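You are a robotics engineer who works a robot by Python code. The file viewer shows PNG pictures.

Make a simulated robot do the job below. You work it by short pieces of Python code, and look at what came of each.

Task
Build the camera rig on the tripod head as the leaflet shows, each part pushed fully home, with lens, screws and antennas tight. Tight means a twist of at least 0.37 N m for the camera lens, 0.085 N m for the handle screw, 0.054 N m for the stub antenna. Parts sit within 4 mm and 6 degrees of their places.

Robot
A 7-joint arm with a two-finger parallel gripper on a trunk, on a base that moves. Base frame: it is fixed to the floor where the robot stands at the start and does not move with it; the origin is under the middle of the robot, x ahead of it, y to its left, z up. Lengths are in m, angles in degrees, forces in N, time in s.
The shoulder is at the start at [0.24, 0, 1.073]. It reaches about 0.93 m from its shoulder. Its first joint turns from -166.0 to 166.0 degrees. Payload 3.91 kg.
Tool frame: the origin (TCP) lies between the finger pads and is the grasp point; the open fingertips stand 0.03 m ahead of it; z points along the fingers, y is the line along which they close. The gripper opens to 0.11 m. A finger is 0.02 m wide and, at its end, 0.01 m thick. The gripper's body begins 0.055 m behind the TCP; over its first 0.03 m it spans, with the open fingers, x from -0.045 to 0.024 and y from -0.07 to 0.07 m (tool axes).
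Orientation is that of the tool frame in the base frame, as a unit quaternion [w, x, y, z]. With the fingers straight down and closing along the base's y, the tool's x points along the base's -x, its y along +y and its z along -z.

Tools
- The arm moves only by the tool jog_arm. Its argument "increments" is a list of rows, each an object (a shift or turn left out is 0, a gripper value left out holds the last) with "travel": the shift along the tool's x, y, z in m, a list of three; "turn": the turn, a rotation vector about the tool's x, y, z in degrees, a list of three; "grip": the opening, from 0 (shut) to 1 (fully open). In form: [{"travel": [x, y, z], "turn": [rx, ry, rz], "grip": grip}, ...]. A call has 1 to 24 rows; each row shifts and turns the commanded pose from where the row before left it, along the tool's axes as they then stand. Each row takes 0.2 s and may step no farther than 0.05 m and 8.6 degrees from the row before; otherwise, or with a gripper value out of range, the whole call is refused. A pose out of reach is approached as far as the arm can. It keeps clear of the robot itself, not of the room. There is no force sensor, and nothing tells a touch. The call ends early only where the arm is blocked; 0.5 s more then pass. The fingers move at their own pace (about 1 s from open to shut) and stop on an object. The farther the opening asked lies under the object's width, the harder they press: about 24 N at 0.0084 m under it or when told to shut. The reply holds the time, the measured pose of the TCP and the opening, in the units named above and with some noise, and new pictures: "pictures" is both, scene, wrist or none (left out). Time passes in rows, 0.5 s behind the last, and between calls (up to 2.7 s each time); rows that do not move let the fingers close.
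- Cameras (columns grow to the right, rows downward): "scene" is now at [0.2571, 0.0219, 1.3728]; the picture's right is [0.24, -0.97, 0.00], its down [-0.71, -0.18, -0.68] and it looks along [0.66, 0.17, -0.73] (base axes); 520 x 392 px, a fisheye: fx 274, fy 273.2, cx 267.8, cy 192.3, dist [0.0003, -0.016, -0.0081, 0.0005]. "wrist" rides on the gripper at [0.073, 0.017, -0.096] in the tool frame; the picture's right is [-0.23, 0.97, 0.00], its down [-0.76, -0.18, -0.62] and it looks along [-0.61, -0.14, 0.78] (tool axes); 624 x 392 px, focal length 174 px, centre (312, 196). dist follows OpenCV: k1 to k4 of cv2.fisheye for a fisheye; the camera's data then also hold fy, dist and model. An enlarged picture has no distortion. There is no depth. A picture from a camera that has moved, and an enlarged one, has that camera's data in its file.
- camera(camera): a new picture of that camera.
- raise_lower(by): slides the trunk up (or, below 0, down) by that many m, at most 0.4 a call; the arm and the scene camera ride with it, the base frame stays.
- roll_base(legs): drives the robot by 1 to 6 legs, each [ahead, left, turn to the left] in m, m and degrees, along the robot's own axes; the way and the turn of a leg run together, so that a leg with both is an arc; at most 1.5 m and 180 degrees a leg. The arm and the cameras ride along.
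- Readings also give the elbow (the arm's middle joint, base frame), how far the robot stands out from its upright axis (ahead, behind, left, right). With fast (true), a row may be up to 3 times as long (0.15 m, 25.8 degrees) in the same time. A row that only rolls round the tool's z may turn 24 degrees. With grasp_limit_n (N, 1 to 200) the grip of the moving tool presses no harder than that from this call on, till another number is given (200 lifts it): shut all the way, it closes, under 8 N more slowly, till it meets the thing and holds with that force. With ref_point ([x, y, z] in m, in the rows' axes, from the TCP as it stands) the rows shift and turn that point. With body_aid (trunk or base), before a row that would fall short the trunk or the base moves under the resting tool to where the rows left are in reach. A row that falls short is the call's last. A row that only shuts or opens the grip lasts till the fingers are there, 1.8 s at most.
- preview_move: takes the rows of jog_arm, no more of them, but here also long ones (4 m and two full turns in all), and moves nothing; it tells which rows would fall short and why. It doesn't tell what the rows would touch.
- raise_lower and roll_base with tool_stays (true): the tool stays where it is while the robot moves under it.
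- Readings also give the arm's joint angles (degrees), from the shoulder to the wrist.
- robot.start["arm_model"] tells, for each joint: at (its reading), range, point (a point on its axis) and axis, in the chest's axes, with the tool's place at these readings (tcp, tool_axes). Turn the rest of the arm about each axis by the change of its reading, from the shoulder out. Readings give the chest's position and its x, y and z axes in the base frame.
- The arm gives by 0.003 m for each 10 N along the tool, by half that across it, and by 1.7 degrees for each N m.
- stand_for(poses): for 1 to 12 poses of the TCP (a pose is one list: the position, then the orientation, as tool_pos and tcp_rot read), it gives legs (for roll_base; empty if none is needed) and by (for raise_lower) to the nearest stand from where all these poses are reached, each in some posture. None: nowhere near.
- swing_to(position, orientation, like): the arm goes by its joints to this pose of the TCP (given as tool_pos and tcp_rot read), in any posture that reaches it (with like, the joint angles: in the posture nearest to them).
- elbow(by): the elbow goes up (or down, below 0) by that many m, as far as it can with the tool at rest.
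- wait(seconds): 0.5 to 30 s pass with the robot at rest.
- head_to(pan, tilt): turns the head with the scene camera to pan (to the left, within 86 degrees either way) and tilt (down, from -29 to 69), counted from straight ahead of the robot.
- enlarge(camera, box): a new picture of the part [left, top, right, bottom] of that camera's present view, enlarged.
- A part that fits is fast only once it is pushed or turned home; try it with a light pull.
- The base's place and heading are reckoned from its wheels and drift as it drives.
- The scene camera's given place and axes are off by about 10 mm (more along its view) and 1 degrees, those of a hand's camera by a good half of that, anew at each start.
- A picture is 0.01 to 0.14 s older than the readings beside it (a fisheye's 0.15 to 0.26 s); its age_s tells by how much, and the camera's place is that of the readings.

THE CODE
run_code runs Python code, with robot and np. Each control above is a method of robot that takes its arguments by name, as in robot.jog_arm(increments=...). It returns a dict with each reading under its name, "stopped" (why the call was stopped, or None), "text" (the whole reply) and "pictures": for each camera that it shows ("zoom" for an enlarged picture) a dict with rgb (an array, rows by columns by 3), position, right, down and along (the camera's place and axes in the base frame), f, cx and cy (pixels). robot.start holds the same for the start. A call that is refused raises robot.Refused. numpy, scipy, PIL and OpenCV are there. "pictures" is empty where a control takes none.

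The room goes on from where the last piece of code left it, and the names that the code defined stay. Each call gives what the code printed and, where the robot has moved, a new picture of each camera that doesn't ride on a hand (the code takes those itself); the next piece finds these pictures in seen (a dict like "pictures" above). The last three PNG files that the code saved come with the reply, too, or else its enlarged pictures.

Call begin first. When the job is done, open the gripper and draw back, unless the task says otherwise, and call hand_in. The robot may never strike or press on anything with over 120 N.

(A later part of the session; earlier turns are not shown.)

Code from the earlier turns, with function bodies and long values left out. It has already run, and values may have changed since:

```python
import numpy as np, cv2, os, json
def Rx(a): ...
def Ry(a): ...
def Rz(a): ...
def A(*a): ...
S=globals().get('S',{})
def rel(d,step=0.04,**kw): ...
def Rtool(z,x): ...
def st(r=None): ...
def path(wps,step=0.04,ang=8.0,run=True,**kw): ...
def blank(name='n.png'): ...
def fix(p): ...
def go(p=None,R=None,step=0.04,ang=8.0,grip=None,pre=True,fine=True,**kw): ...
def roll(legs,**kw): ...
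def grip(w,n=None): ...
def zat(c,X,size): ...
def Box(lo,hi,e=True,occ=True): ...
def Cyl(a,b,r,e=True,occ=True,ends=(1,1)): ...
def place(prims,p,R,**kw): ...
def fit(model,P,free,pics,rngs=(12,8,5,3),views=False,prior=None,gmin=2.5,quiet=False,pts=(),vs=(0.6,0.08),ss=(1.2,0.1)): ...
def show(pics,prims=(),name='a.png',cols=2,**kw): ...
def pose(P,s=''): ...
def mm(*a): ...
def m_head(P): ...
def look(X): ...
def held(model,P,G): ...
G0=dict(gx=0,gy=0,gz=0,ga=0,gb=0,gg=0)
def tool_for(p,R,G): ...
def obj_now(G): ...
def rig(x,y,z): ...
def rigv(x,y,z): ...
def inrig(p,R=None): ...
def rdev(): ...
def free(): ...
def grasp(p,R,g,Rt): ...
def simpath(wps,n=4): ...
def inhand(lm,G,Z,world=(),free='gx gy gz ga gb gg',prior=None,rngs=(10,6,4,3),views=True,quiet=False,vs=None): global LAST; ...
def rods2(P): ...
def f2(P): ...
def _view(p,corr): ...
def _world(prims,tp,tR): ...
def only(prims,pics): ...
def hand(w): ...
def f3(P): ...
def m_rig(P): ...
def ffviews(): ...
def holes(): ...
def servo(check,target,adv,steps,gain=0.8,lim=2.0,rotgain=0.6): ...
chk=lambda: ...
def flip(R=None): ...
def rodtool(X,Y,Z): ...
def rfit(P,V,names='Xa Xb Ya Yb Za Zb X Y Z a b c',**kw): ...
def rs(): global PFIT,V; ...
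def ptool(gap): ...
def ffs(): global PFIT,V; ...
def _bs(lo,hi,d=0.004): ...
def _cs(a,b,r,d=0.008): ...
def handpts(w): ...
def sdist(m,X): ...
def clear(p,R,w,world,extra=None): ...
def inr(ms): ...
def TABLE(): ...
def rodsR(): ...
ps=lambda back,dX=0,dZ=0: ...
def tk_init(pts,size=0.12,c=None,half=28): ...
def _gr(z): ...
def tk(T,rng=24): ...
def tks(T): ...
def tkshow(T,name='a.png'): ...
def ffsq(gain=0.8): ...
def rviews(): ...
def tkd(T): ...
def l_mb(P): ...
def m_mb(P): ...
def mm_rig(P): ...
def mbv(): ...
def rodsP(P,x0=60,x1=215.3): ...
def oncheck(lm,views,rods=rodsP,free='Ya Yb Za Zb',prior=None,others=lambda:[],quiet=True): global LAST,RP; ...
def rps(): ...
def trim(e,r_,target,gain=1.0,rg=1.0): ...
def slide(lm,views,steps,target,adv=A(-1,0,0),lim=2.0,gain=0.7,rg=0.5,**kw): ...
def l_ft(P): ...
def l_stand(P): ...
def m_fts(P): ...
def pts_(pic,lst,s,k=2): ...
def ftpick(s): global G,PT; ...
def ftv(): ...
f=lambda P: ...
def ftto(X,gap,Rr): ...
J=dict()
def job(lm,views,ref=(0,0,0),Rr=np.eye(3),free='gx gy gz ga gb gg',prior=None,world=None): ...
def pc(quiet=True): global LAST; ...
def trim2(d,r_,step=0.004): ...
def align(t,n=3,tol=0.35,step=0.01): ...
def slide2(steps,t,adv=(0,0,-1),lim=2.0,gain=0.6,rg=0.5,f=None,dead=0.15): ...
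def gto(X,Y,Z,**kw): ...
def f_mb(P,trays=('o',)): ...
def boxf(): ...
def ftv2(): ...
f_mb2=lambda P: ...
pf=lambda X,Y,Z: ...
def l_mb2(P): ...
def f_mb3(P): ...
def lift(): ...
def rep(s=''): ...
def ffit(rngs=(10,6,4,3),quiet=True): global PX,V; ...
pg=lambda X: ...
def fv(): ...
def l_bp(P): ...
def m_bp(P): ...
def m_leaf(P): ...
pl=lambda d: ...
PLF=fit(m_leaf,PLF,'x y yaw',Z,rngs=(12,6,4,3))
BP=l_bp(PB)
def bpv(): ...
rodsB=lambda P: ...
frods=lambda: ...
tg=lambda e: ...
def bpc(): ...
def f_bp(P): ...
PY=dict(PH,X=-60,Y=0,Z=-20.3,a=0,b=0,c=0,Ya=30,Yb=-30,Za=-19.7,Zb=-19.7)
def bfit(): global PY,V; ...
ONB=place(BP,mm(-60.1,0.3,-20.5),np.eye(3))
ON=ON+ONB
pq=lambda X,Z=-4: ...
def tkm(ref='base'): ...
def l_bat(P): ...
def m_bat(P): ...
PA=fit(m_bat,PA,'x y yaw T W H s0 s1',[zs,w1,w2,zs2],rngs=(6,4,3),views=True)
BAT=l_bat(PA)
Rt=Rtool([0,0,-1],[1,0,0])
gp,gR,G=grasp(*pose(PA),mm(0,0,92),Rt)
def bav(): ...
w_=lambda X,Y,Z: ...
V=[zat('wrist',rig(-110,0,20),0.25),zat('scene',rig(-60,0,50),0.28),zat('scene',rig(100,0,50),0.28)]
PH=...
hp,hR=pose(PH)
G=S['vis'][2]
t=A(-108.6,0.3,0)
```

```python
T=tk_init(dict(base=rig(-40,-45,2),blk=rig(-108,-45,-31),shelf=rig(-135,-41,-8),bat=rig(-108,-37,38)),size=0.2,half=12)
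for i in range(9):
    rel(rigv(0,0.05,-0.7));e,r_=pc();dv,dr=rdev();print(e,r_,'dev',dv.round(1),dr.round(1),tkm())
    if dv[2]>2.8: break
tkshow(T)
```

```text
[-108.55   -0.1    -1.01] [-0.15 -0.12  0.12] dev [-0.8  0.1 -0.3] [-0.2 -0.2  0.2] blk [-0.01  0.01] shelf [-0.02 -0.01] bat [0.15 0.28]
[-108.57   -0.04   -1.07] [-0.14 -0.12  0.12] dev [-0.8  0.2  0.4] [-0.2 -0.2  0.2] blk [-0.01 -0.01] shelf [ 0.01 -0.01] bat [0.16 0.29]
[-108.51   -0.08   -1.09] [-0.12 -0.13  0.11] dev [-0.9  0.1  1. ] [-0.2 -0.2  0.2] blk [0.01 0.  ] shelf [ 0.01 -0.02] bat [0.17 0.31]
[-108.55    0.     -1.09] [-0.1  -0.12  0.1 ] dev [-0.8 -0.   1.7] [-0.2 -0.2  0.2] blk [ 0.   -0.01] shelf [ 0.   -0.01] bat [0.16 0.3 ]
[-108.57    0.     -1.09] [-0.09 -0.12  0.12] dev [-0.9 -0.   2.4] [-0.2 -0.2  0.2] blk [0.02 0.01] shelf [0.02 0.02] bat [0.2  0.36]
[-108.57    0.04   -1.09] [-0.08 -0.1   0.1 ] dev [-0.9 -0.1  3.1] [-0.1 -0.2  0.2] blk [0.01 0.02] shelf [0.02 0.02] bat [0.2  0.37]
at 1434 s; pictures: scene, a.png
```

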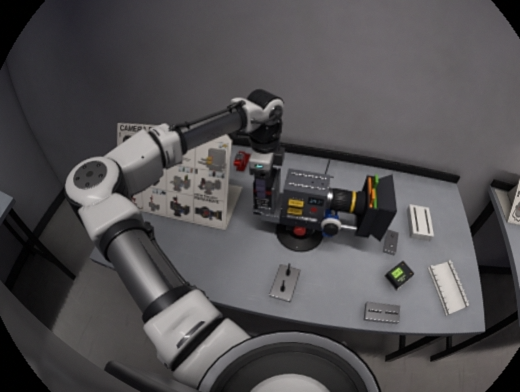

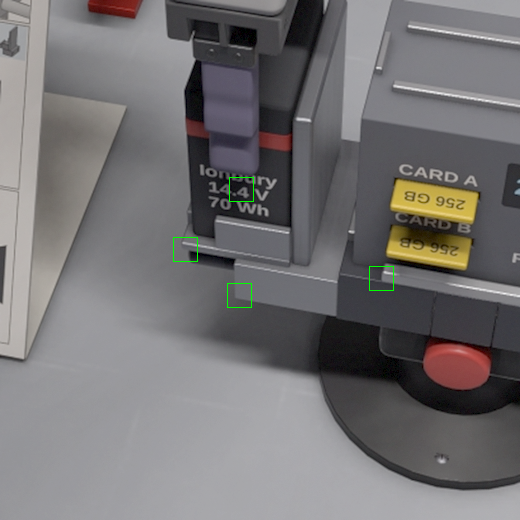

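```python
for i in range(6):
    rel(rigv(0,0,-0.8));e,r_=pc();dv,dr=rdev();t=tk(T);print(e,r_,'dev',dv.round(1),dr.round(1),tkm())
    if dv[2]>7 or (t['bat']-t['base'])[1]>0.7: break
tkshow(T)
```

```text
[-108.54    0.5    -0.76] [-0.   -0.06  0.24] dev [-0.5  0.5  4.2] [-0.1 -0.2  0.4] blk [0.07 0.1 ] shelf [0.02 0.12] bat [ 0.43 -0.06]
[-108.54    0.48   -0.82] [-0.04 -0.07  0.23] dev [-0.6  0.5  4.9] [-0.1 -0.2  0.4] blk [0.07 0.14] shelf [0.1  0.16] bat [ 0.45 -0.04]
[-108.33    0.54   -1.39] [-0.01 -0.61  0.17] dev [-1.3  0.6  4.5] [-0.1 -0.7  0.3] blk [0.11 0.65] shelf [0.02 0.83] bat [-0.17  0.44]
[-108.35    0.22   -1.23] [-0.05 -0.56  0.21] dev [-1.2  0.5  5.4] [-0.1 -0.7  0.3] blk [0.07 0.67] shelf [0.01 0.83] bat [-0.16  0.46]
[-108.38    0.7    -1.72] [ 0.15 -0.96  0.22] dev [-1.7  0.3  6. ] [-0.  -0.8  0.3] blk [0.03 0.9 ] shelf [-0.16  1.07] bat [-0.52  0.69]
[-108.46    0.73   -1.67] [ 0.05 -1.09  0.16] dev [-1.8  0.   6.6] [-0.1 -0.7  0.2] blk [-0.09  0.97] shelf [-0.34  1.09] bat [-0.76  0.43]
at 1438 s; pictures: scene, a.png
```

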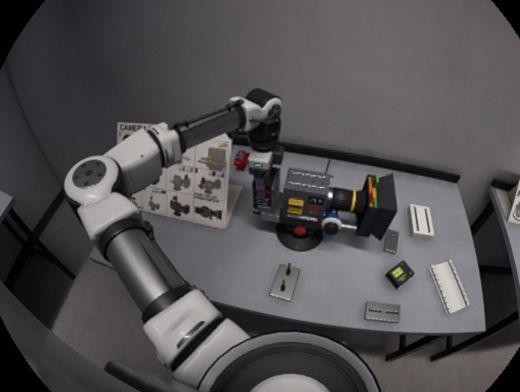

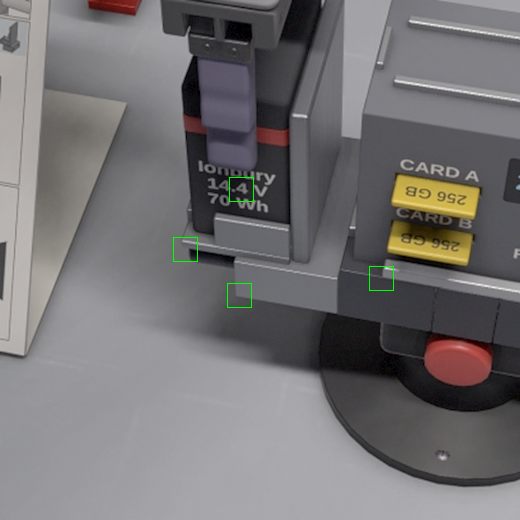

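```python
for s in [3,2,1.2,0.7,0.7,0.7,0.7,0.7,0.7]:
    rel(rigv(-0.1,0,s),step=0.002);e,r_=pc();dv,dr=rdev();print(e,r_,'dev',dv.round(1),dr.round(1),tkm())
    if e[2]>-0.6 or dv[2]<-2.3: break
blank()
```

```text
[-109.01    0.87   -2.06] [ 0.13 -0.76  0.3 ] dev [-2.  -0.7  3.6] [-0.  -0.4  0.3] blk [-0.2   0.99] shelf [-0.41  1.08] bat [-0.67  0.52]
[-108.43    0.56   -1.56] [ 0.11 -0.57  0.15] dev [-1.3 -0.4  2.1] [-0.  -0.4  0.3] blk [-0.23  1.02] shelf [-0.42  1.1 ] bat [-0.53  0.57]
[-108.44    0.57   -1.62] [ 0.12 -0.43  0.17] dev [-0.6 -0.5  0.9] [-0.  -0.3  0.4] blk [-0.23  1.07] shelf [-0.44  1.1 ] bat [-0.43  0.63]
[-108.96    0.81   -2.  ] [ 0.11 -0.33  0.27] dev [-1.1 -0.4  0.7] [-0.1  0.   0.3] blk [-0.28  1.11] shelf [-0.47  1.12] bat [-0.33  0.69]
[-108.56    0.41   -1.48] [ 0.01 -0.16  0.17] dev [-0.5 -0.1 -0.4] [-0.1 -0.   0.3] blk [-0.35  1.18] shelf [-0.54  1.13] bat [-0.44  0.61]
[-108.67    0.72   -1.73] [ 0.14 -0.37  0.23] dev [-1.1 -0.6 -0.7] [-0.1 -0.1  0.4] blk [-0.41  1.2 ] shelf [-0.65  1.19] bat [-0.42  0.76]
[-108.71    0.7    -1.61] [ 0.03 -0.37  0.23] dev [-0.7  0.4 -1.6] [-0.2 -0.1  0.5] blk [-0.43  1.15] shelf [-0.63  1.12] bat [-0.47  0.55]
[-108.62    0.26   -1.3 ] [ 0.01 -0.09  0.3 ] dev [-0.2 -0.6 -1.3] [-0.1  0.1  0.4] blk [-0.44  1.1 ] shelf [-0.62  1.07] bat [-0.44  0.53]
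[-108.63    0.37   -0.89] [-0.16 -0.14  0.19] dev [ 0.6 -0.6 -2.8] [-0.3  0.   0.3] blk [-0.72  0.61] shelf [-0.66  0.59] bat [-0.6  -0.05]
at 1445 s; pictures: scene, n.png
```

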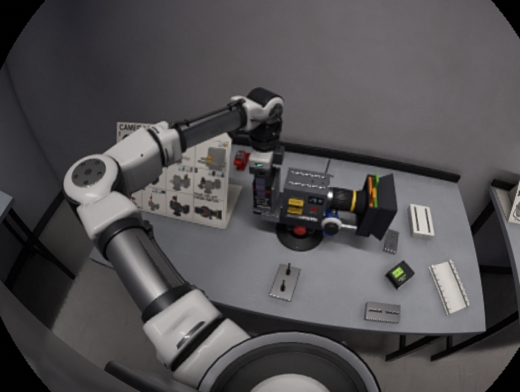

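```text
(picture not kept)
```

```python
rel(rigv(0.6,0,-3.2),step=0.002);print(rdev()[0].round(1),tkm())
print(grip(0.09),tkm());free();rel([0,0,0.07],step=0.02);go(rig(-150,0,160),S['R'])
ONnb=[m for m in ON if not any(m is b for b in ONB)]
def f_bp(P):
    r=sum([[Cyl(mm(-60,Y+(P['Y'+s]-Y)*.23,-20.1+(P['Z'+s]+20.1)*.23),mm(P['X'+s]+.7,P['Y'+s],P['Z'+s]),0.00745,ends=(0,1))] for s,Y in(('a',30),('b',-30))],[])
    return m_head(P)+place(r+frods()+ONnb+place(BP+place(BAT,mm(-48.5+P['ux'],P['uy'],19.4+P['uz']),np.eye(3)),mm(P['X'],P['Y'],P['Z']),Rz(P['c'])@Ry(P['b'])@Rx(P['a'])),*pose(P))
PY.update(PH);PY.update(Xa=-135,Xb=-135,Za=-21.5,Zb=-21.5,ux=0,uy=0,uz=0,b=-1,Z=-21)
V=[zat('wrist',rig(-130,0,10),0.16),zat('wrist',rig(-60,0,60),0.3),zat('scene',rig(-110,-20,10),0.13),zat('scene',rig(-40,0,40),0.26)]
PY=fit(f_bp,PY,'x y z yaw X Y Z a b c Xa Xb Ya Yb Za Zb ux uy uz',V,rngs=(8,5,3),views=True,prior=dict(x=1,y=1,z=.5,yaw=.2),gmin=1.5);show(V,f_bp(PY),'a.png',g=.45)
```

```text
[-0.5 -1.2 -0.5] blk [-0.38  1.18] shelf [-0.61  1.2 ] bat [-0.52  0.73]
0.0899 blk [-0.58  1.66] shelf [-0.58  2.03] bat [-2.08  1.29]
fit n 3244 med 0.42 inl 0.88 | x=815.48(0.51) y=326.73(0.52) z=868.42(0.39) yaw=-86.72(0.10) X=-60.60(0.17) Y=-0.82(0.25) Z=-21.00(0.29) a=0.07(0.14) b=-1.49(0.12) c=-0.21(0.15) Xa=-128.83(1.58) Xb=-135.05(0.30) Ya=30.25(0.79) Yb=-30.04(0.45) Za=-37.17(5.22) Zb=-21.51(0.73) ux=0.00(0.18) uy=0.27(0.25) uz=0.64(0.29)
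   ('s', 50, 1030) [ 0.13 -0.26  0.37  0.   -0.01  0.01]
   ('v', 1030) [-0.07 -0.07 -0.49  0.02  0.04 -0.04]
at 1450 s; pictures: scene, a.png
```

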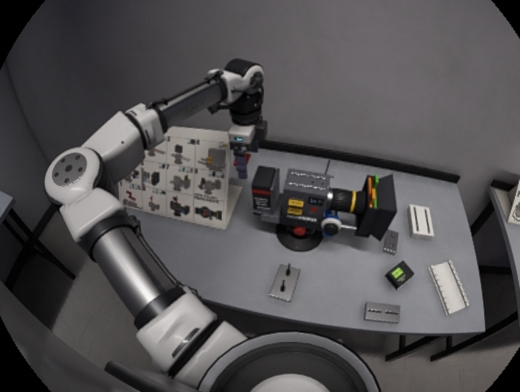

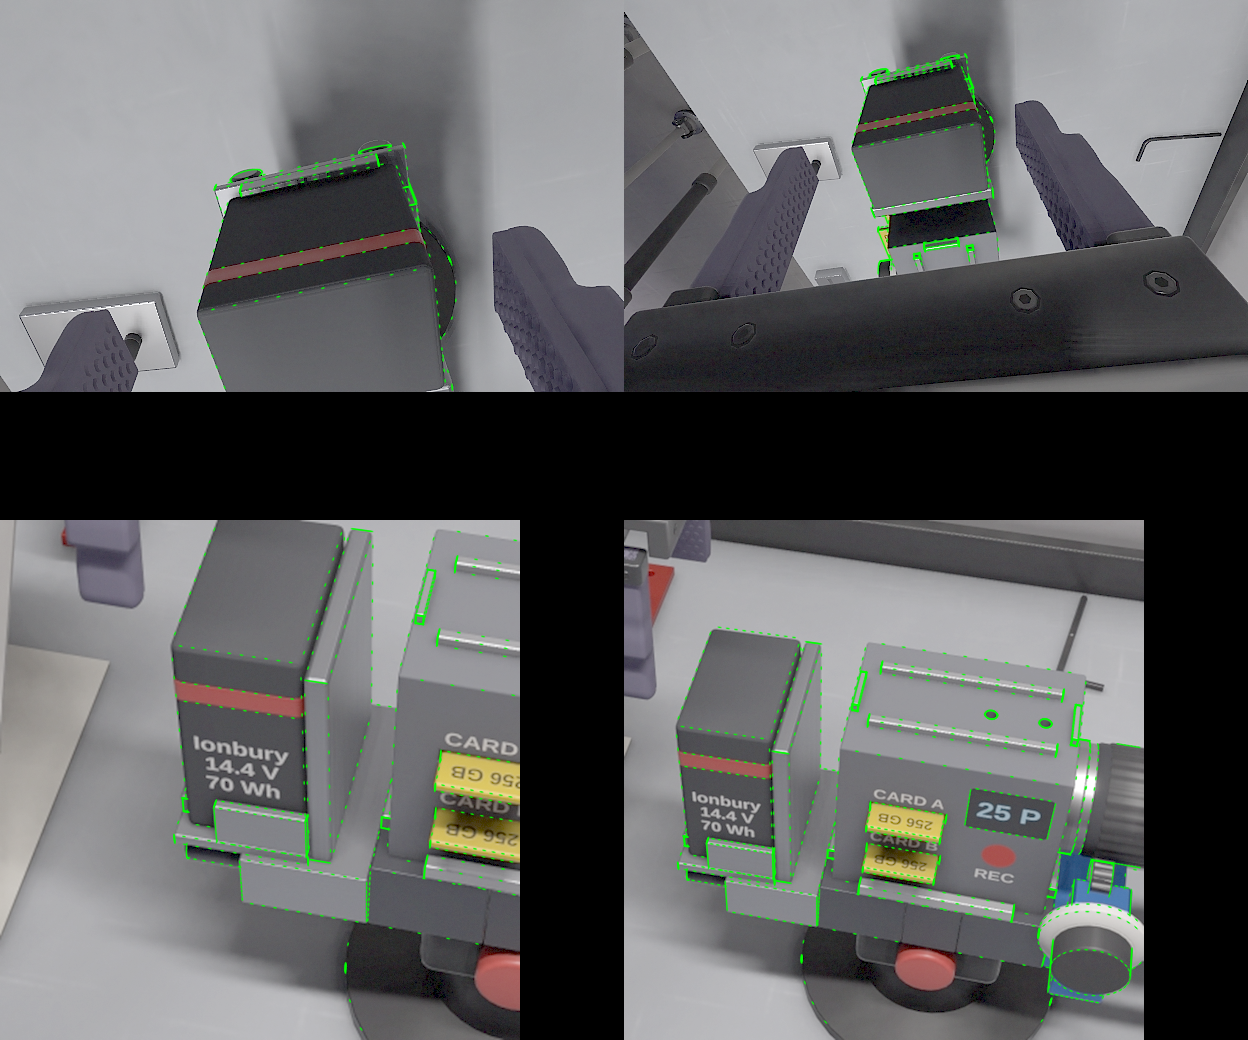

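```python
PH.update({k:PY[k] for k in('x','y','z','yaw')});hp,hR=pose(PH)
PY.update(Xa=-135,Za=-21.8,Zb=-21.8,Ya=29.5,Yb=-30.5)
Wb={'rig':f_bp(PY),'leaf':m_leaf(PLF),'table':TABLE(),'ant':[Box([.595,.31,.75],[.675,.36,.825])]}
s=np.radians(0);Rh_=Rtool([0,np.cos(s),-np.sin(s)],[-1,0,0]);Rh=hR@Rh_
ph=lambda X,Y=36,Z=-28:rig(X-10.5,Y-30,Z)
for a in[(-145,-60,0),(-145,0,-28),(-145,36,-28),(-135,36,-28),(-134,36,-26)]: print(a,clear(ph(*a),Rh,0,Wb))
grip(0.0);go(A(0.72,0.46,1.08),S['R']);roll([[-0.1,0,0]]);st()
Rh2=hR@Rtool([0,1,0],[1,0,0])
for R_ in (Rh,Rh2):
    wps=[(ph(-150,-110,110),R_),(ph(-150,-70,-28),R_),(ph(-145),R_)];print(path(wps,run=False));simpath(wps,n=2)
```

```text
(-145, -60, 0) {'finger/rig': 19.3}
(-145, 0, -28) {'finger/rig': 8.0, 'body/table': 20.9}
(-145, 36, -28) {'finger/rig': 8.0, 'body/rig': 6.7, 'body/table': 20.9}
(-135, 36, -28) {'finger/rig': 0.5, 'body/rig': 6.7, 'body/table': 20.9}
(-134, 36, -26) {'finger/rig': -0.5, 'body/rig': 6.6, 'body/table': 22.9}
None []
base [-0.0191, 0.2707, 0.5]
t 1456.5 p [0.6242 0.4591 1.0797] z [ 0.006 -0.001 -1.   ] y [0.999 0.053 0.006] w 0.0 j [ -83  107   80  111 -110  -92   58] elb [0.29 0.61 1.26] 
would fall short: row 12 (row 12: the arm would meet the robot's body; short by 0.006 m and 5.0 degrees; another posture of the arm reaches the last pose; with body_aid the robot looks for a place from which the rows are in reach)
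[-100.   81.   81.  135.  -62.  -66.   50.] 0.0 [0.19 0.63 1.1 ]
[-122.   46.  107.  133.  -11.  -22.   57.] 0.0 [0.11 0.5  0.89]
[-123.   41.  113.  123.   -3.  -14.   56.] 0.0 [0.12 0.48 0.86]
[-123.   35.  116.  112.    3.   -6.   56.] 0.0 [0.14 0.45 0.84]
[-109.   32.  104.  105.    3.   -7.   56.] 0.0 [0.19 0.46 0.84]
[-92.  31.  90.  97.   3.  -7.  56.] 0.0 [0.25 0.46 0.84]
every row is in reach
[ -74.  108.  100.  136.  -44. -102.   94.] 0.0 [0.35 0.59 1.25]
[-96.  99. 126. 133.  50. -51. 137.] 0.0 [0.21 0.63 1.18]
[-96.  84. 127. 123.  57. -46. 142.] 0.0 [0.21 0.63 1.08]
[-95.  72. 129. 112.  67. -42. 140.] 0.0 [0.22 0.61 1.01]
[-88.  69. 123. 105.  63. -39. 141.] 0.0 [0.26 0.6  1.  ]
[-80.  68. 118.  97.  61. -37. 140.] 0.0 [0.3  0.59 1.  ]
at 1457 s; pictures: scene
```

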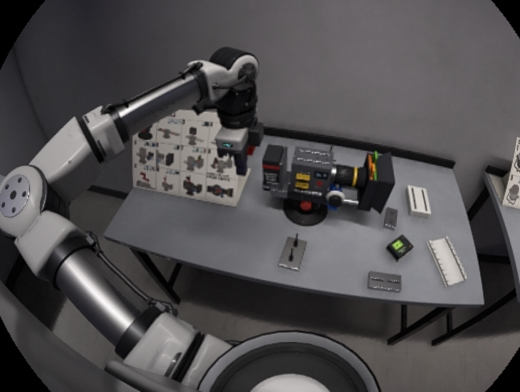

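```python
Rh=Rh2
for a in[(-160,-10,120),(-160,-10,50),(-160,0,-28),(-150,36,-28),(-135,36,-28)]: print(a,clear(ph(*a),Rh,0,Wb))
wps=[(ph(-160,-90,130),Rh),(ph(-160,-10,60),Rh),(ph(-160,0,-27),Rh)];print(path(wps,run=False))
path(wps[:2]);st()
V=[zat('wrist',rig(-110,0,20),0.25),zat('scene',rig(-40,0,40),0.28),zat('scene',rig(100,0,50),0.28)]
PY=fit(f_bp,PY,'x y z yaw',V,rngs=(20,12,8,4,3),prior=dict(z=.7,yaw=.3),views=True,gmin=1.5);PH.update({k:PY[k] for k in('x','y','z','yaw')});hp,hR=pose(PH);Rh=hR@Rtool([0,1,0],[1,0,0])
path([(ph(-160,0,-27),Rh),(ph(-146,36,-28),Rh)],step=0.02);st()
def bv(): return [zat('wrist',rig(-130,0,-20),0.12),zat('wrist',rig(-90,0,0),0.26),zat('scene',rig(-110,-20,10),0.13),zat('scene',rig(-40,0,40),0.26)]
V=bv();PY=fit(f_bp,PY,'X Y Z a b c Xa Xb Ya Yb Za Zb',V,rngs=(8,5,3),views=True,prior=dict(Xa=1,Xb=1,Ya=1,Yb=1,Za=1,Zb=1),gmin=1.5);show(V,f_bp(PY),'a.png',g=.45)
```

```text
(-160, -10, 120) {}
(-160, -10, 50) {}
(-160, 0, -28) {'finger/rig': 22.9, 'body/table': 20.9, 'cam/ant': 13.0}
(-150, 36, -28) {'finger/rig': 12.9, 'body/rig': 6.7, 'body/table': 20.9}
(-135, 36, -28) {'finger/rig': 0.5, 'body/rig': 6.7, 'body/table': 20.9, 'cam/ant': 18.1}
every row is in reach
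t 1462.7 p [0.7653 0.4959 0.9267] z [ 0.998  0.058 -0.005] y [-0.005 -0.001 -1.   ] w 0.0 j [-80  94 128 113  49 -51 131] elb [0.31 0.62 1.15] 
fit n 3353 med 0.4 inl 0.91 | x=815.60(0.62) y=325.82(0.59) z=868.99(0.44) yaw=-86.83(0.10)
   ('s', 51, 1035) [ 0.98 -0.29  0.46 -0.01  0.02 -0.02]
   ('v', 1035) [-0.24  0.07 -0.53  0.    0.01 -0.  ]
t 1464.5 p [0.8126 0.4811 0.8415] z [0.998 0.056 0.002] y [ 0.002  0.003 -1.   ] w 0.0 j [-73  79 128  97  56 -49 130] elb [0.35 0.6  1.06] 
fit n 2777 med 0.43 inl 0.86 | X=-60.55(0.18) Y=-0.78(0.35) Z=-20.76(0.34) a=0.29(0.12) b=-1.33(0.11) c=-0.21(0.15) Xa=-135.06(0.66) Xb=-135.28(0.41) Ya=29.49(0.95) Yb=-29.86(0.45) Za=-21.88(0.54) Zb=-22.16(0.39)
   ('s', 51, 1036) [-0.28 -0.51  1.04  0.03 -0.02 -0.07]
   ('v', 1036) [ 0.   -0.45  0.19 -0.    0.02 -0.01]
at 1465 s; pictures: scene, a.png
```

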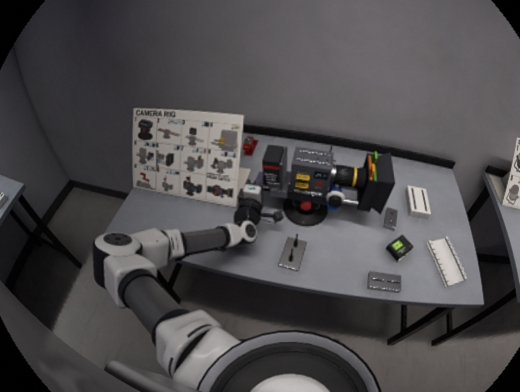

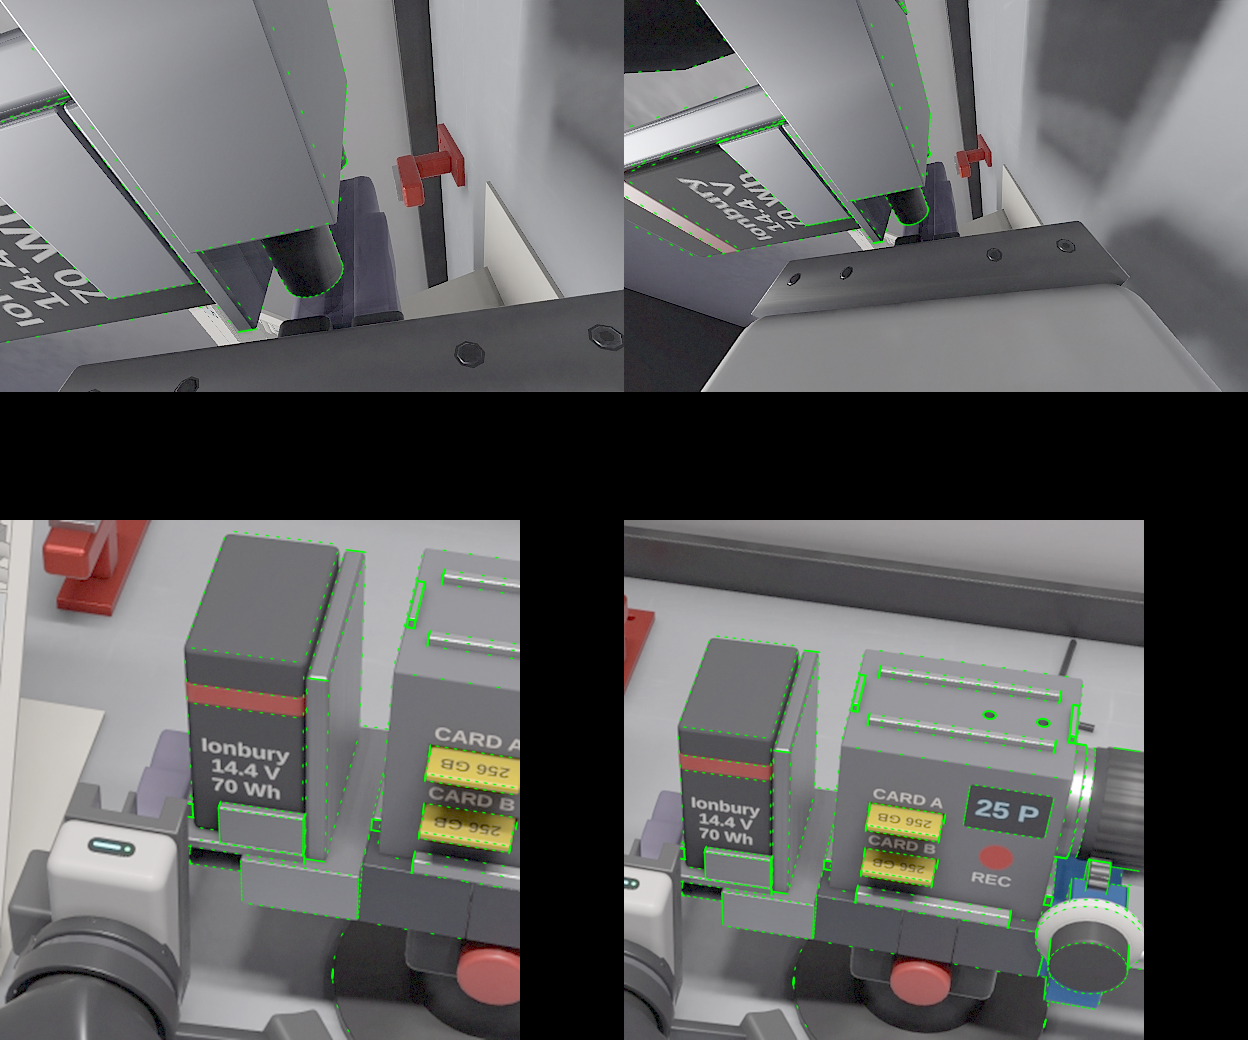

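```python
T=tk_init(dict(base=rig(-40,-45,2),wall=rig(-82,-39,93),blk=rig(-108,-45,-33),bat=rig(-110,-37,38),top=rig(-135,36,96)),size=0.2,half=12)
S['contact']=True
for s in [4,3,1.5,1,1,1,1,1,0.7,0.7,0.7]:
    rel(rigv(s,0,0),step=0.003);dv,dr=rdev();print(dv.round(1),dr.round(2),'edge',(inrig(S['mp'])+A(10.5,30,0)).round(1),tkm())
    if dv[0]<-2.0: break
for i in range(6):
    t=tk(T)
    if (t['wall']-t['base'])[0]>2.0: break
    rel(rigv(0,0.1,0.5));dv,dr=rdev();print('lift',dv.round(1),dr.round(2),'edge',(inrig(S['mp'])+A(10.5,30,0)).round(1),tkm())
tkshow(T)
```

```text
[0.3 0.9 0.7] [-0.05 -0.04  0.03] edge [-140.4   36.5  -26.7] wall [-0.04  0.  ] blk [1.91 0.43] bat [-0.01  0.  ] top [-0.03  0.02]
[-0.2  1.1  0.5] [-0.08 -0.    0.01] edge [-137.9   36.7  -27. ] wall [-0.02  0.  ] blk [3.01 0.6 ] bat [0.01 0.01] top [-0.01  0.04]
[-0.5  1.3  1.3] [-0.09 -0.1  -0.06] edge [-136.7   36.9  -26.2] wall [ 0.11 -0.1 ] blk [2.67 0.53] bat [ 0.07 -0.08] top [ 0.11 -0.05]
[-0.4  1.   0.7] [-0.22 -0.09 -0.08] edge [-135.6   36.6  -26.8] wall [0.02 0.17] blk [2.7 0.7] bat [0.03 0.17] top [-0.11  0.18]
[-1.1  1.1  1.9] [-0.18 -0.09 -0.13] edge [-135.3   36.7  -25.6] wall [ 0.54 -0.72] blk [2.9 0.4] bat [ 0.37 -0.49] top [ 0.3  -0.33]
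[-1.9  1.2  2.2] [-0.18 -0.07 -0.15] edge [-135.1   36.8  -25.2] wall [ 0.95 -2.68] blk [ 0.94 -0.6 ] bat [ 0.61 -1.91] top [ 0.76 -1.43]
[-2.8  1.3  2.2] [-0.17 -0.11 -0.2 ] edge [-135.    36.9  -25.3] wall [ 0.95 -2.63] blk [ 0.92 -0.6 ] bat [ 0.65 -1.89] top [ 0.83 -1.37]
lift [-2.7  1.1  1.8] [-0.17 -0.08 -0.25] edge [-134.9   36.8  -25.1] wall [ 0.95 -2.83] blk [ 2.91 -0.5 ] bat [ 0.61 -2.02] top [ 0.8  -1.53]
lift [-3.7  1.2  1.1] [-0.03 -0.09 -0.22] edge [-135.8   37.   -25.4] wall [ 0.93 -2.83] blk [ 0.98 -0.65] bat [ 0.6  -2.02] top [ 0.78 -1.5 ]
lift [-3.6  1.1  0.7] [-0.02 -0.06 -0.23] edge [-135.8   37.   -25.2] wall [ 0.96 -2.91] blk [ 2.78 -0.55] bat [ 0.59 -2.09] top [ 0.79 -1.61]
lift [-3.6  1.   0.2] [-0.   -0.06 -0.23] edge [-135.8   37.   -25.2] wall [ 0.98 -2.9 ] blk [ 0.8 -0.7] bat [ 0.59 -2.07] top [ 0.77 -1.59]
lift [-3.9  0.6  0.6] [-0.08 -0.06 -0.25] edge [-136.1   36.7  -24.3] wall [ 2.04 -3.88] blk [ 3.12 -1.03] bat [ 1.19 -2.99] top [ 1.83 -2.38]
at 1473 s; pictures: scene, a.png
```

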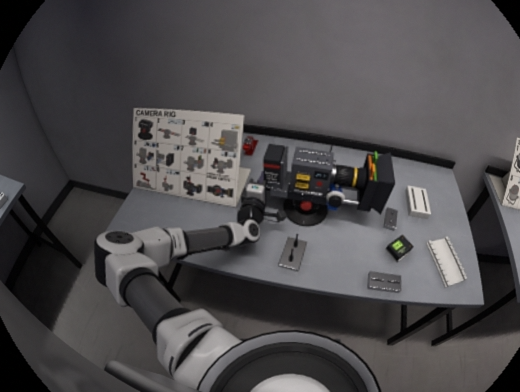

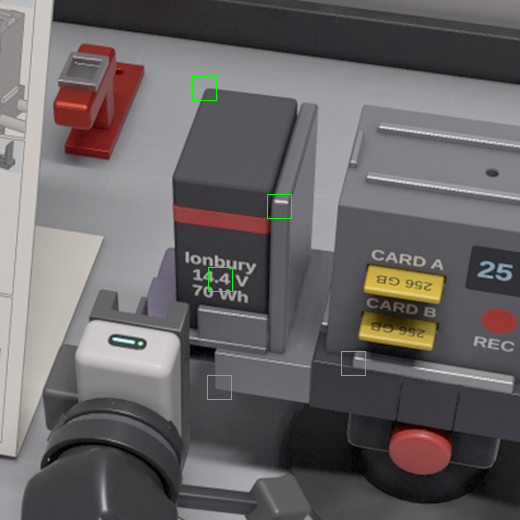

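```python
def bfit(q=True):
    global PY,V
    V=bv()
    if S['contact']:
        for z in V:
            z['tool']=(S['mp'].copy(),S['mR'].copy())
            if z['cam']=='wrist': fix(z)
    for rg in((16,10,6,4),(6,4,3)): PY=fit(f_bp,PY,'X Y Z a b c Xb Yb Zb',V,rngs=rg,views=True,prior=dict(Xb=1,Yb=1,Zb=2,X=1,Y=1.5,Z=1.5),gmin=1.5,quiet=q,vs=(0.8,0.1))
    return 'plate %s near %s'%(A(*[PY[k] for k in 'XYZabc']).round(2),A(*[PY[k+'b'] for k in 'XYZ']).round(1))
print(bfit())
rel(rigv(-9,0,0),step=0.009);free();print(tkm());print(bfit());show(V,f_bp(PY),'a.png',g=.45)
```

```text
plate [-60.51  -0.04 -20.38  -1.45  -0.91  -0.07] near [-135.1  -28.8  -20. ]
wall [ 1.71 -3.62] blk [ 3.31 -0.86] bat [ 1.09 -2.73] top [ 1.54 -2.05]
plate [-60.39  -0.26 -20.74  -1.58  -1.13  -0.01] near [-136.3  -28.4  -21.1]
at 1474 s; pictures: scene, a.png
```

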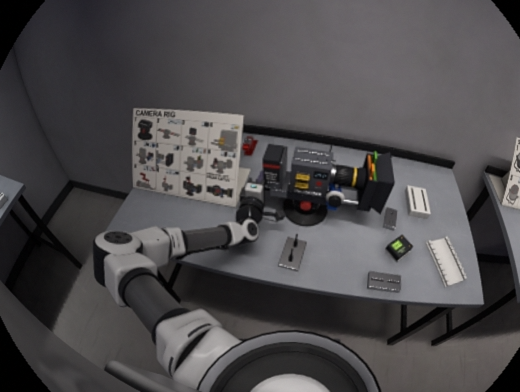

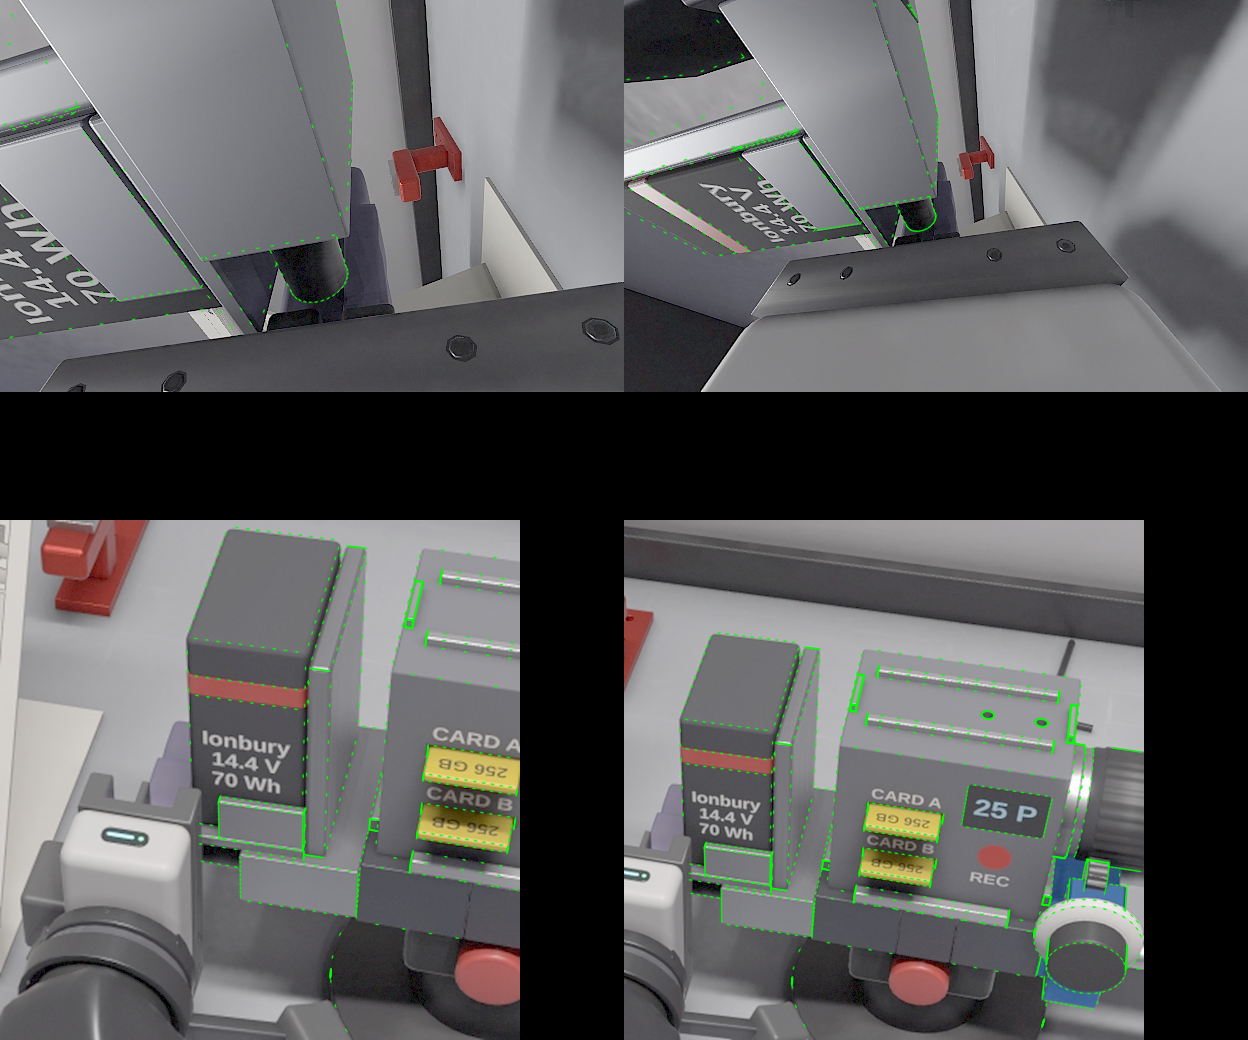

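```python
Rh3_=Rz(-4)@Rtool([0,1,0],[1,0,0]);Rh3=hR@Rh3_;ce=Rh3_@A(10.2,0,21);ph3=lambda X,Z=-27:rig(*(A(X,30,Z)-ce))
Wb['rig']=f_bp(PY);print(clear(ph3(-141),Rh3,0,Wb),clear(ph3(-135),Rh3,0,Wb))
go(ph3(-141),Rh3,step=0.004);S['contact']=True
for s in [2.5,1.5,1,1,1,1,0.7,0.7,0.7,0.7]:
    rel(rigv(s,0,0),step=0.003);dv,dr=rdev();t=tk(T);print(dv.round(1),dr.round(2),'edge',(inrig(S['mp'])+ce).round(1),tkm())
    if dv[0]<-2.2 or (t['wall']-t['base'])[0]>2.7: break
print(bfit());blank()
```

```text
{'finger/rig': 5.3, 'body/rig': 5.0, 'body/table': 22.5, 'cam/ant': 24.8} {'finger/rig': -0.2, 'body/rig': 4.7, 'body/table': 22.5, 'cam/ant': 21.6}
[-0.7 -0.7  0. ] [ 0.09 -0.1   0.01] edge [-139.2   29.3  -27.4] wall [ 1.71 -3.65] blk [ 2.55 -0.99] bat [ 1.05 -2.76] top [ 1.54 -2.12]
[-0.4 -0.3  0.7] [ 0.09  0.02 -0.01] edge [-137.3   29.6  -26.8] wall [ 1.71 -3.65] blk [ 3.18 -0.9 ] bat [ 1.04 -2.77] top [ 1.53 -2.13]
[-0.3 -0.   0.2] [ 0.02 -0.01 -0.04] edge [-136.3   29.9  -27.2] wall [ 1.7  -3.65] blk [ 3.41 -0.85] bat [ 1.03 -2.76] top [ 1.54 -2.12]
[-1.4 -0.1  0.2] [ 0.01  0.   -0.03] edge [-136.4   29.9  -27.2] wall [ 1.7  -3.64] blk [ 3.36 -0.87] bat [ 1.03 -2.76] top [ 1.53 -2.13]
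[-1.2  0.9  1.3] [ 0.06 -0.02 -0.02] edge [-135.1   30.8  -26.2] wall [ 1.68 -3.56] blk [ 3.23 -0.9 ] bat [ 1.01 -2.73] top [ 1.51 -2.14]
[-2.3  0.   1. ] [-0.32 -0.01  0.31] edge [-135.2   30.   -26.4] wall [ 1.73 -3.55] blk [ 3.27 -0.92] bat [ 1.06 -2.79] top [ 1.87 -2.2 ]
plate [-60.39  -0.18 -20.3   -1.25  -0.95  -0.37] near [-135.5  -28.7  -20.2]
at 1480 s; pictures: scene, n.png
```

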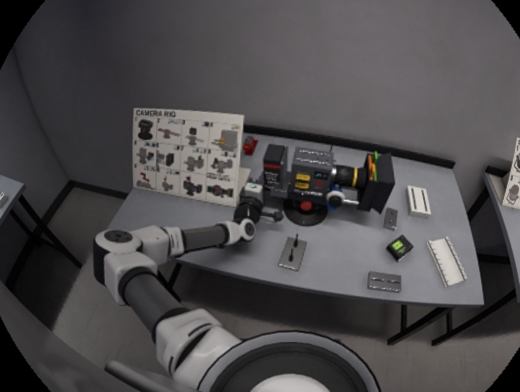

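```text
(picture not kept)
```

```python
for d in [(0.7,0,0.3),(0.3,0,0.5),(0.3,0,0.5),(0,0,0.5),(0,0,0.5),(0,0,0.5),(0,0,0.5)]:
    rel(rigv(*d));dv,dr=rdev();t=tk(T);w=t['wall']-t['base'];print(dv.round(1),dr.round(2),'edge',(inrig(S['mp'])+ce).round(1),tkm())
    if w[0]>2.7 or w[1]>-2.6: break
print(bfit());blank()
```

```text
[-3.3 -0.   1. ] [-0.28 -0.01  0.43] edge [-135.5   29.9  -26.1] wall [ 2.21 -3.18] blk [ 3.   -0.99] bat [ 1.28 -2.62] top [ 2.06 -2.22]
[-3.1 -0.2 -0.1] [-0.36 -0.08  0.5 ] edge [-135.    29.7  -26.7] wall [ 2.65 -2.58] blk [ 7.07 -0.47] bat [ 1.51 -2.4 ] top [ 2.43 -2.22]
plate [-60.68   0.34 -20.78  -0.77  -0.4   -0.21] near [-135.5  -28.6  -20.5]
at 1481 s; pictures: scene, n.png
```

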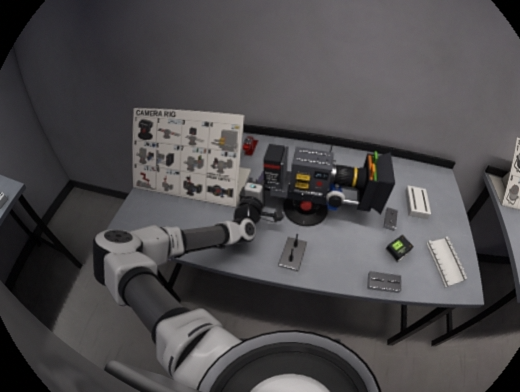

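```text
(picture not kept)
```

```python
for i in range(5):
    rel(rigv(0,0,0.45));dv,dr=rdev();s_=bfit();print(dv.round(1),dr.round(2),'edge',(inrig(S['mp'])+ce).round(1),tkm(),s_)
    if PY['a']>-0.25: break
rel(rigv(-9,0,0),step=0.009);free();print(tkm());print(bfit());show(V,f_bp(PY),'a.png',g=.45)
```

```text
[-3.8  0.3 -0.5] [-0.57 -0.12  0.43] edge [-135.7   30.3  -26.7] wall [ 2.68 -2.49] blk [ 6.2  -0.54] bat [ 1.52 -2.35] top [ 2.44 -2.24] plate [-60.61   0.26 -20.67  -0.67  -0.36  -0.21] near [-135.4  -28.7  -20.4]
[-3.8  0.3 -1. ] [-0.58 -0.11  0.43] edge [-135.7   30.3  -26.7] wall [ 2.65 -2.48] blk [ 6.48 -0.55] bat [ 1.51 -2.35] top [ 2.43 -2.23] plate [-60.64   0.27 -20.69  -0.66  -0.35  -0.22] near [-135.4  -28.7  -20.3]
[-4.3 -0.5 -1.1] [-0.62 -0.15  0.5 ] edge [-136.3   29.4  -26.4] wall [ 2.69 -2.45] blk [ 6.4  -0.54] bat [ 1.52 -2.34] top [ 2.48 -2.25] plate [-60.56   0.26 -20.73  -0.64  -0.39  -0.18] near [-135.5  -28.7  -20.4]
[-4.3 -0.2 -1.5] [-0.59 -0.14  0.44] edge [-136.3   29.7  -26.3] wall [ 2.64 -2.53] blk [ 3.03 -1.08] bat [ 1.52 -2.4 ] top [ 2.45 -2.25] plate [-60.59   0.34 -20.73  -0.66  -0.38  -0.15] near [-135.5  -28.6  -20.4]
[-4.3 -0.2  0. ] [-0.53 -0.05  0.46] edge [-136.2   29.8  -24.3] wall [ 2.69 -2.5 ] blk [ 7.72 -0.39] bat [ 1.53 -2.38] top [ 2.48 -2.26] plate [-60.65   0.21 -20.55  -0.6   -0.32  -0.15] near [-135.5  -28.8  -20.2]
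wall [ 2.51 -2.57] blk [ 2.5  -1.14] bat [ 1.48 -2.36] top [ 2.34 -2.12]
plate [-60.62   0.5  -20.77  -0.56  -0.41  -0.05] near [-135.3  -28.6  -20.7]
at 1485 s; pictures: scene, a.png
```

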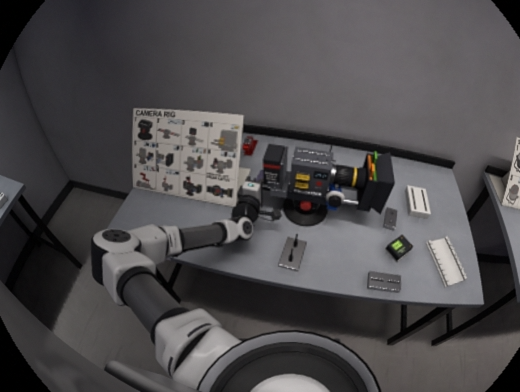

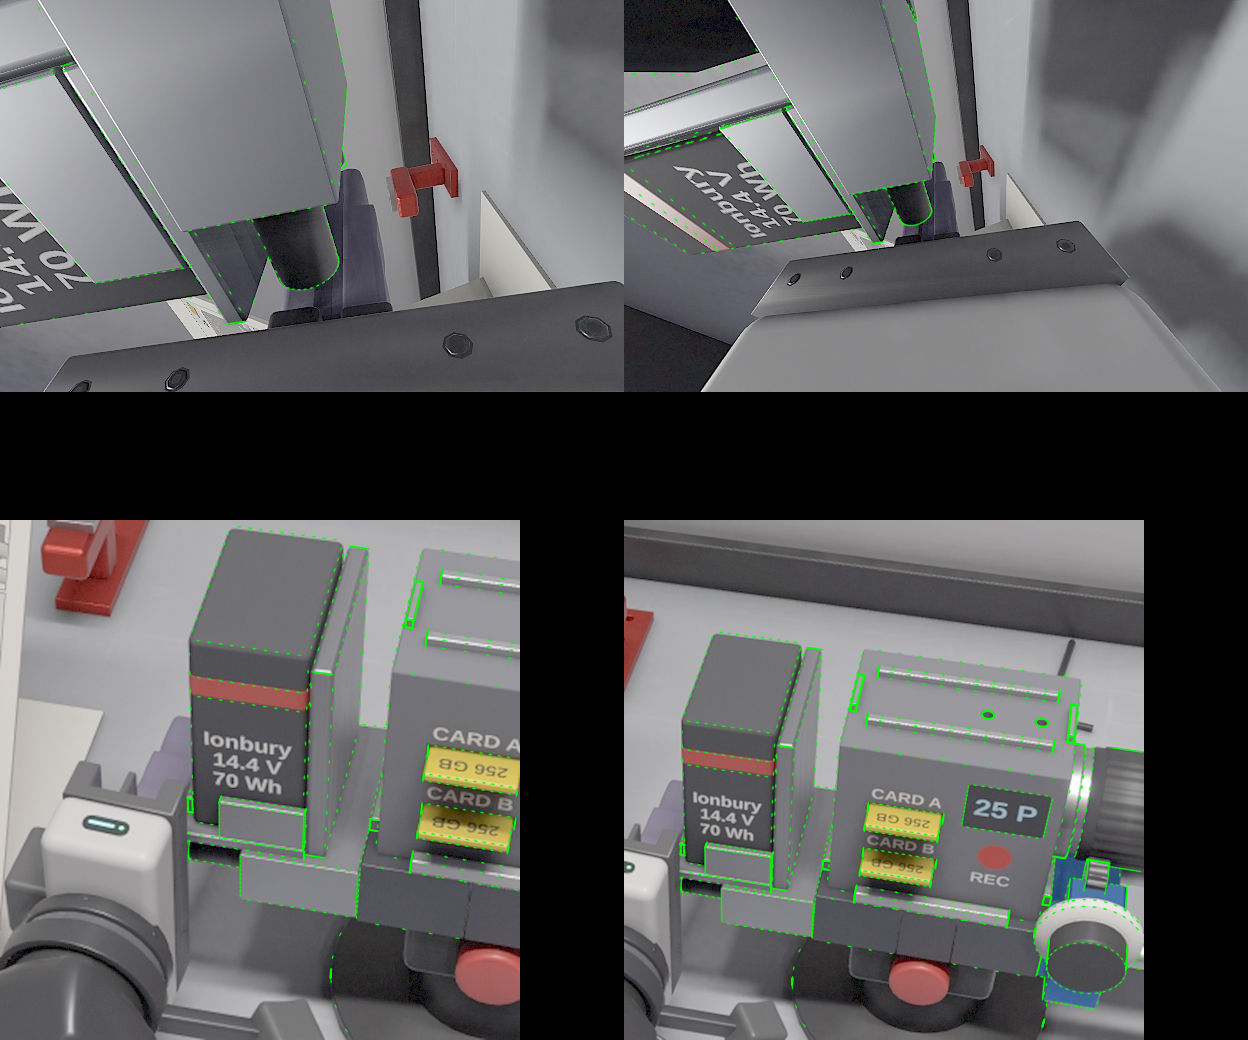

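```python
ph4=lambda X,Y=0,Z=-3:rig(*(A(X,Y,Z)-ce))
Wb['rig']=f_bp(PY);print(clear(ph4(-146,0,-27),Rh3,0,Wb),clear(ph4(-137),Rh3,0,Wb))
path([(ph4(-146,5,-22),Rh3),(ph4(-146),Rh3)],step=0.01);go(ph4(-141),Rh3,step=0.004);S['contact']=True;print(tkm())
for s in [2,1.2,1,1,0.7,0.7,0.7,0.7]:
    rel(rigv(s,0,0),step=0.003);dv,dr=rdev();print(dv.round(1),dr.round(2),'edge',(inrig(S['mp'])+ce).round(1),tkm())
    if dv[0]<-1.8: break
rel(rigv(-12,0,0),step=0.012);free();print(tkm());print(bfit())
path([(ph4(-160,-30,20),Rh3),(ph4(-160,-90,130),Rh3)]);st()
```

```text
{'finger/rig': 10.4, 'body/table': 22.5, 'cam/ant': 7.7} {'finger/rig': -0.8, 'cam/ant': 5.4}
wall [ 2.6  -2.59] blk [ 2.94 -1.08] bat [ 1.5  -2.39] top [ 2.41 -2.19]
[-1.4 -0.3 -0.2] [ 0.02 -0.04  0.22] edge [-140.4   -0.1   -2.8] wall [ 2.6  -2.58] blk [ 2.16 -1.12] bat [ 1.49 -2.4 ] top [ 2.41 -2.19]
[-1.2  0.8 -0.3] [ 0.06 -0.04  0.21] edge [-139.     1.    -2.9] wall [ 2.61 -2.6 ] blk [ 0.69 -1.27] bat [ 1.51 -2.4 ] top [ 2.42 -2.21]
[-1.7  0.4 -1.7] [0.04 0.04 0.19] edge [-138.5    0.6   -4.4] wall [ 2.64 -2.59] blk [ 0.63 -1.32] bat [ 1.51 -2.4 ] top [ 2.46 -2.19]
[-2.3  0.4 -1. ] [ 0.05 -0.15 -0.08] edge [-138.1    0.6   -3.6] wall [ 2.69 -2.56] blk [ 0.66 -1.3 ] bat [ 1.56 -2.4 ] top [ 2.5 -2.2]
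wall [ 2.6  -2.47] blk [ 0.28 -1.51] bat [ 1.52 -2.38] top [ 2.84 -2.2 ]
plate [-60.37   0.49 -21.41  -0.87  -0.46  -0.46] near [-135.2  -28.5  -16.9]
t 1494.0 p [0.6969 0.492  0.9992] z [ 1.    -0.014  0.001] y [ 0.001  0.    -1.   ] w 0.0 j [-94 102 123 128  52 -45 129] elb [0.22 0.63 1.2 ]
at 1494 s; pictures: scene, 5170_zoom.png, 5172_zoom.png, 5174_zoom.png
```

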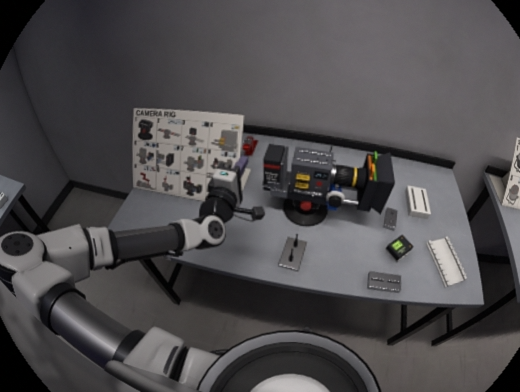

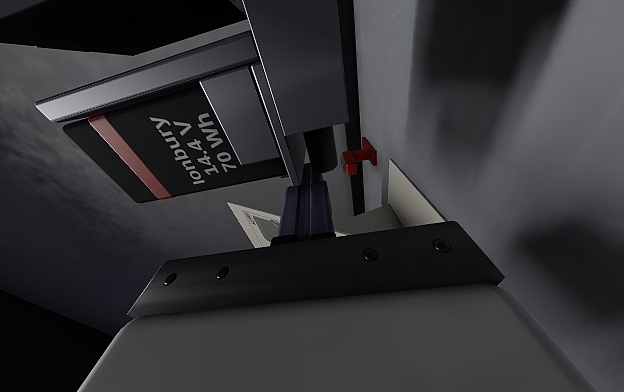

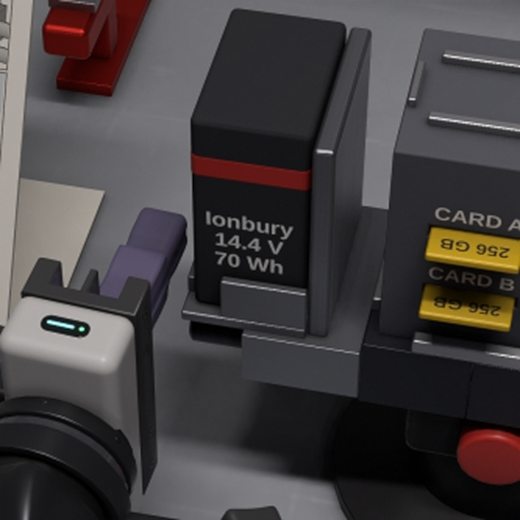

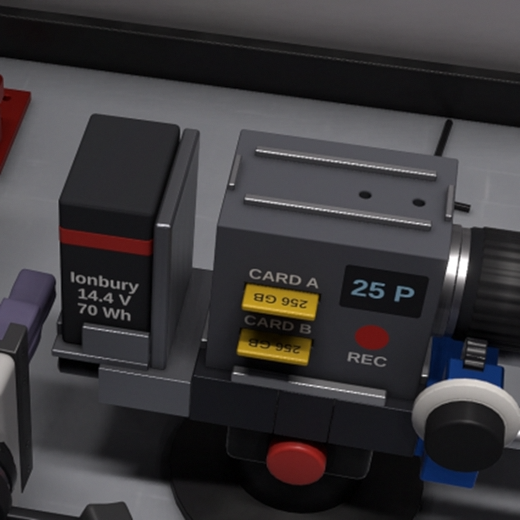

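```python
Rd=hR@Rtool([0,0,-1],[-1,0,0])
for a in [(-185,-50,120),(-185,-50,20)]: print(clear(rig(*a),Rd,0.1,Wb))
wps=[(rig(-170,-120,190),Rd),(rig(-185,-50,150),Rd),(rig(-185,-50,20),Rd)];print(path(wps,run=False));simpath(wps,n=1)
path(wps[:2]);grip(0.07);Va=[zat('wrist',rig(-120,0,20),0.2)];path(wps[2:]);st()
V=Va+[zat('wrist',rig(-135,0,-15),0.13),zat('wrist',rig(-100,0,30),0.28),zat('scene',rig(-40,0,40),0.26)]
PY.update(a=0,b=0,c=0,Z=-20.6,Za=-20.5,Zb=-20.5,Ya=30,Yb=-30,Xa=-135,Xb=-135)
PY=fit(f_bp,PY,'x y z yaw X Y Z a b c Xa Xb Ya Yb Za Zb',V,rngs=(10,6,4,3),views=True,prior=dict(x=1,y=1,z=.5,yaw=.2,Xa=.5,Xb=.5),gmin=1.5);show(V,f_bp(PY),'a.png',g=.45)
```

```text
{}
{'body/rig': 6.9}
would fall short: row 3, 4, 5, 6, 7, 8 (row 3: joint 7 at its end (1 is at the shoulder); short by 0.01 m and 28.0 degrees; another posture of the arm reaches the last pose; with body_aid the robot looks for a place from which the rows are in reach)
[-43. 124. 147.  98. 164. -66.  97.] 0.3772 [0.46 0.47 1.32]
[-36. 124. 147.  80. 164. -68. 102.] 0.3233 [0.49 0.44 1.32]
[-33. 124. 147.  85. 164. -55. 105.] 0.3403 [0.5  0.43 1.32]
Traceback (most recent call last):
  File "code230", line 4, in <module>
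    path(wps[:2]);grip(0.07);Va=[zat('wrist',rig(-120,0,20),0.2)];path(wps[2:]);st()
    ~~~~^^^^^^^^^
Short: preview: would fall short: row 3, 4, 5, 6, 7 (row 3: joint 7 at its end (1 is at the shoulder); short by 0.01 m and 28.0 degrees; another posture of the arm reaches the last pose; with body_aid the robot looks for a place from which the rows are in reach)
at 1494 s; pictures: scene
```

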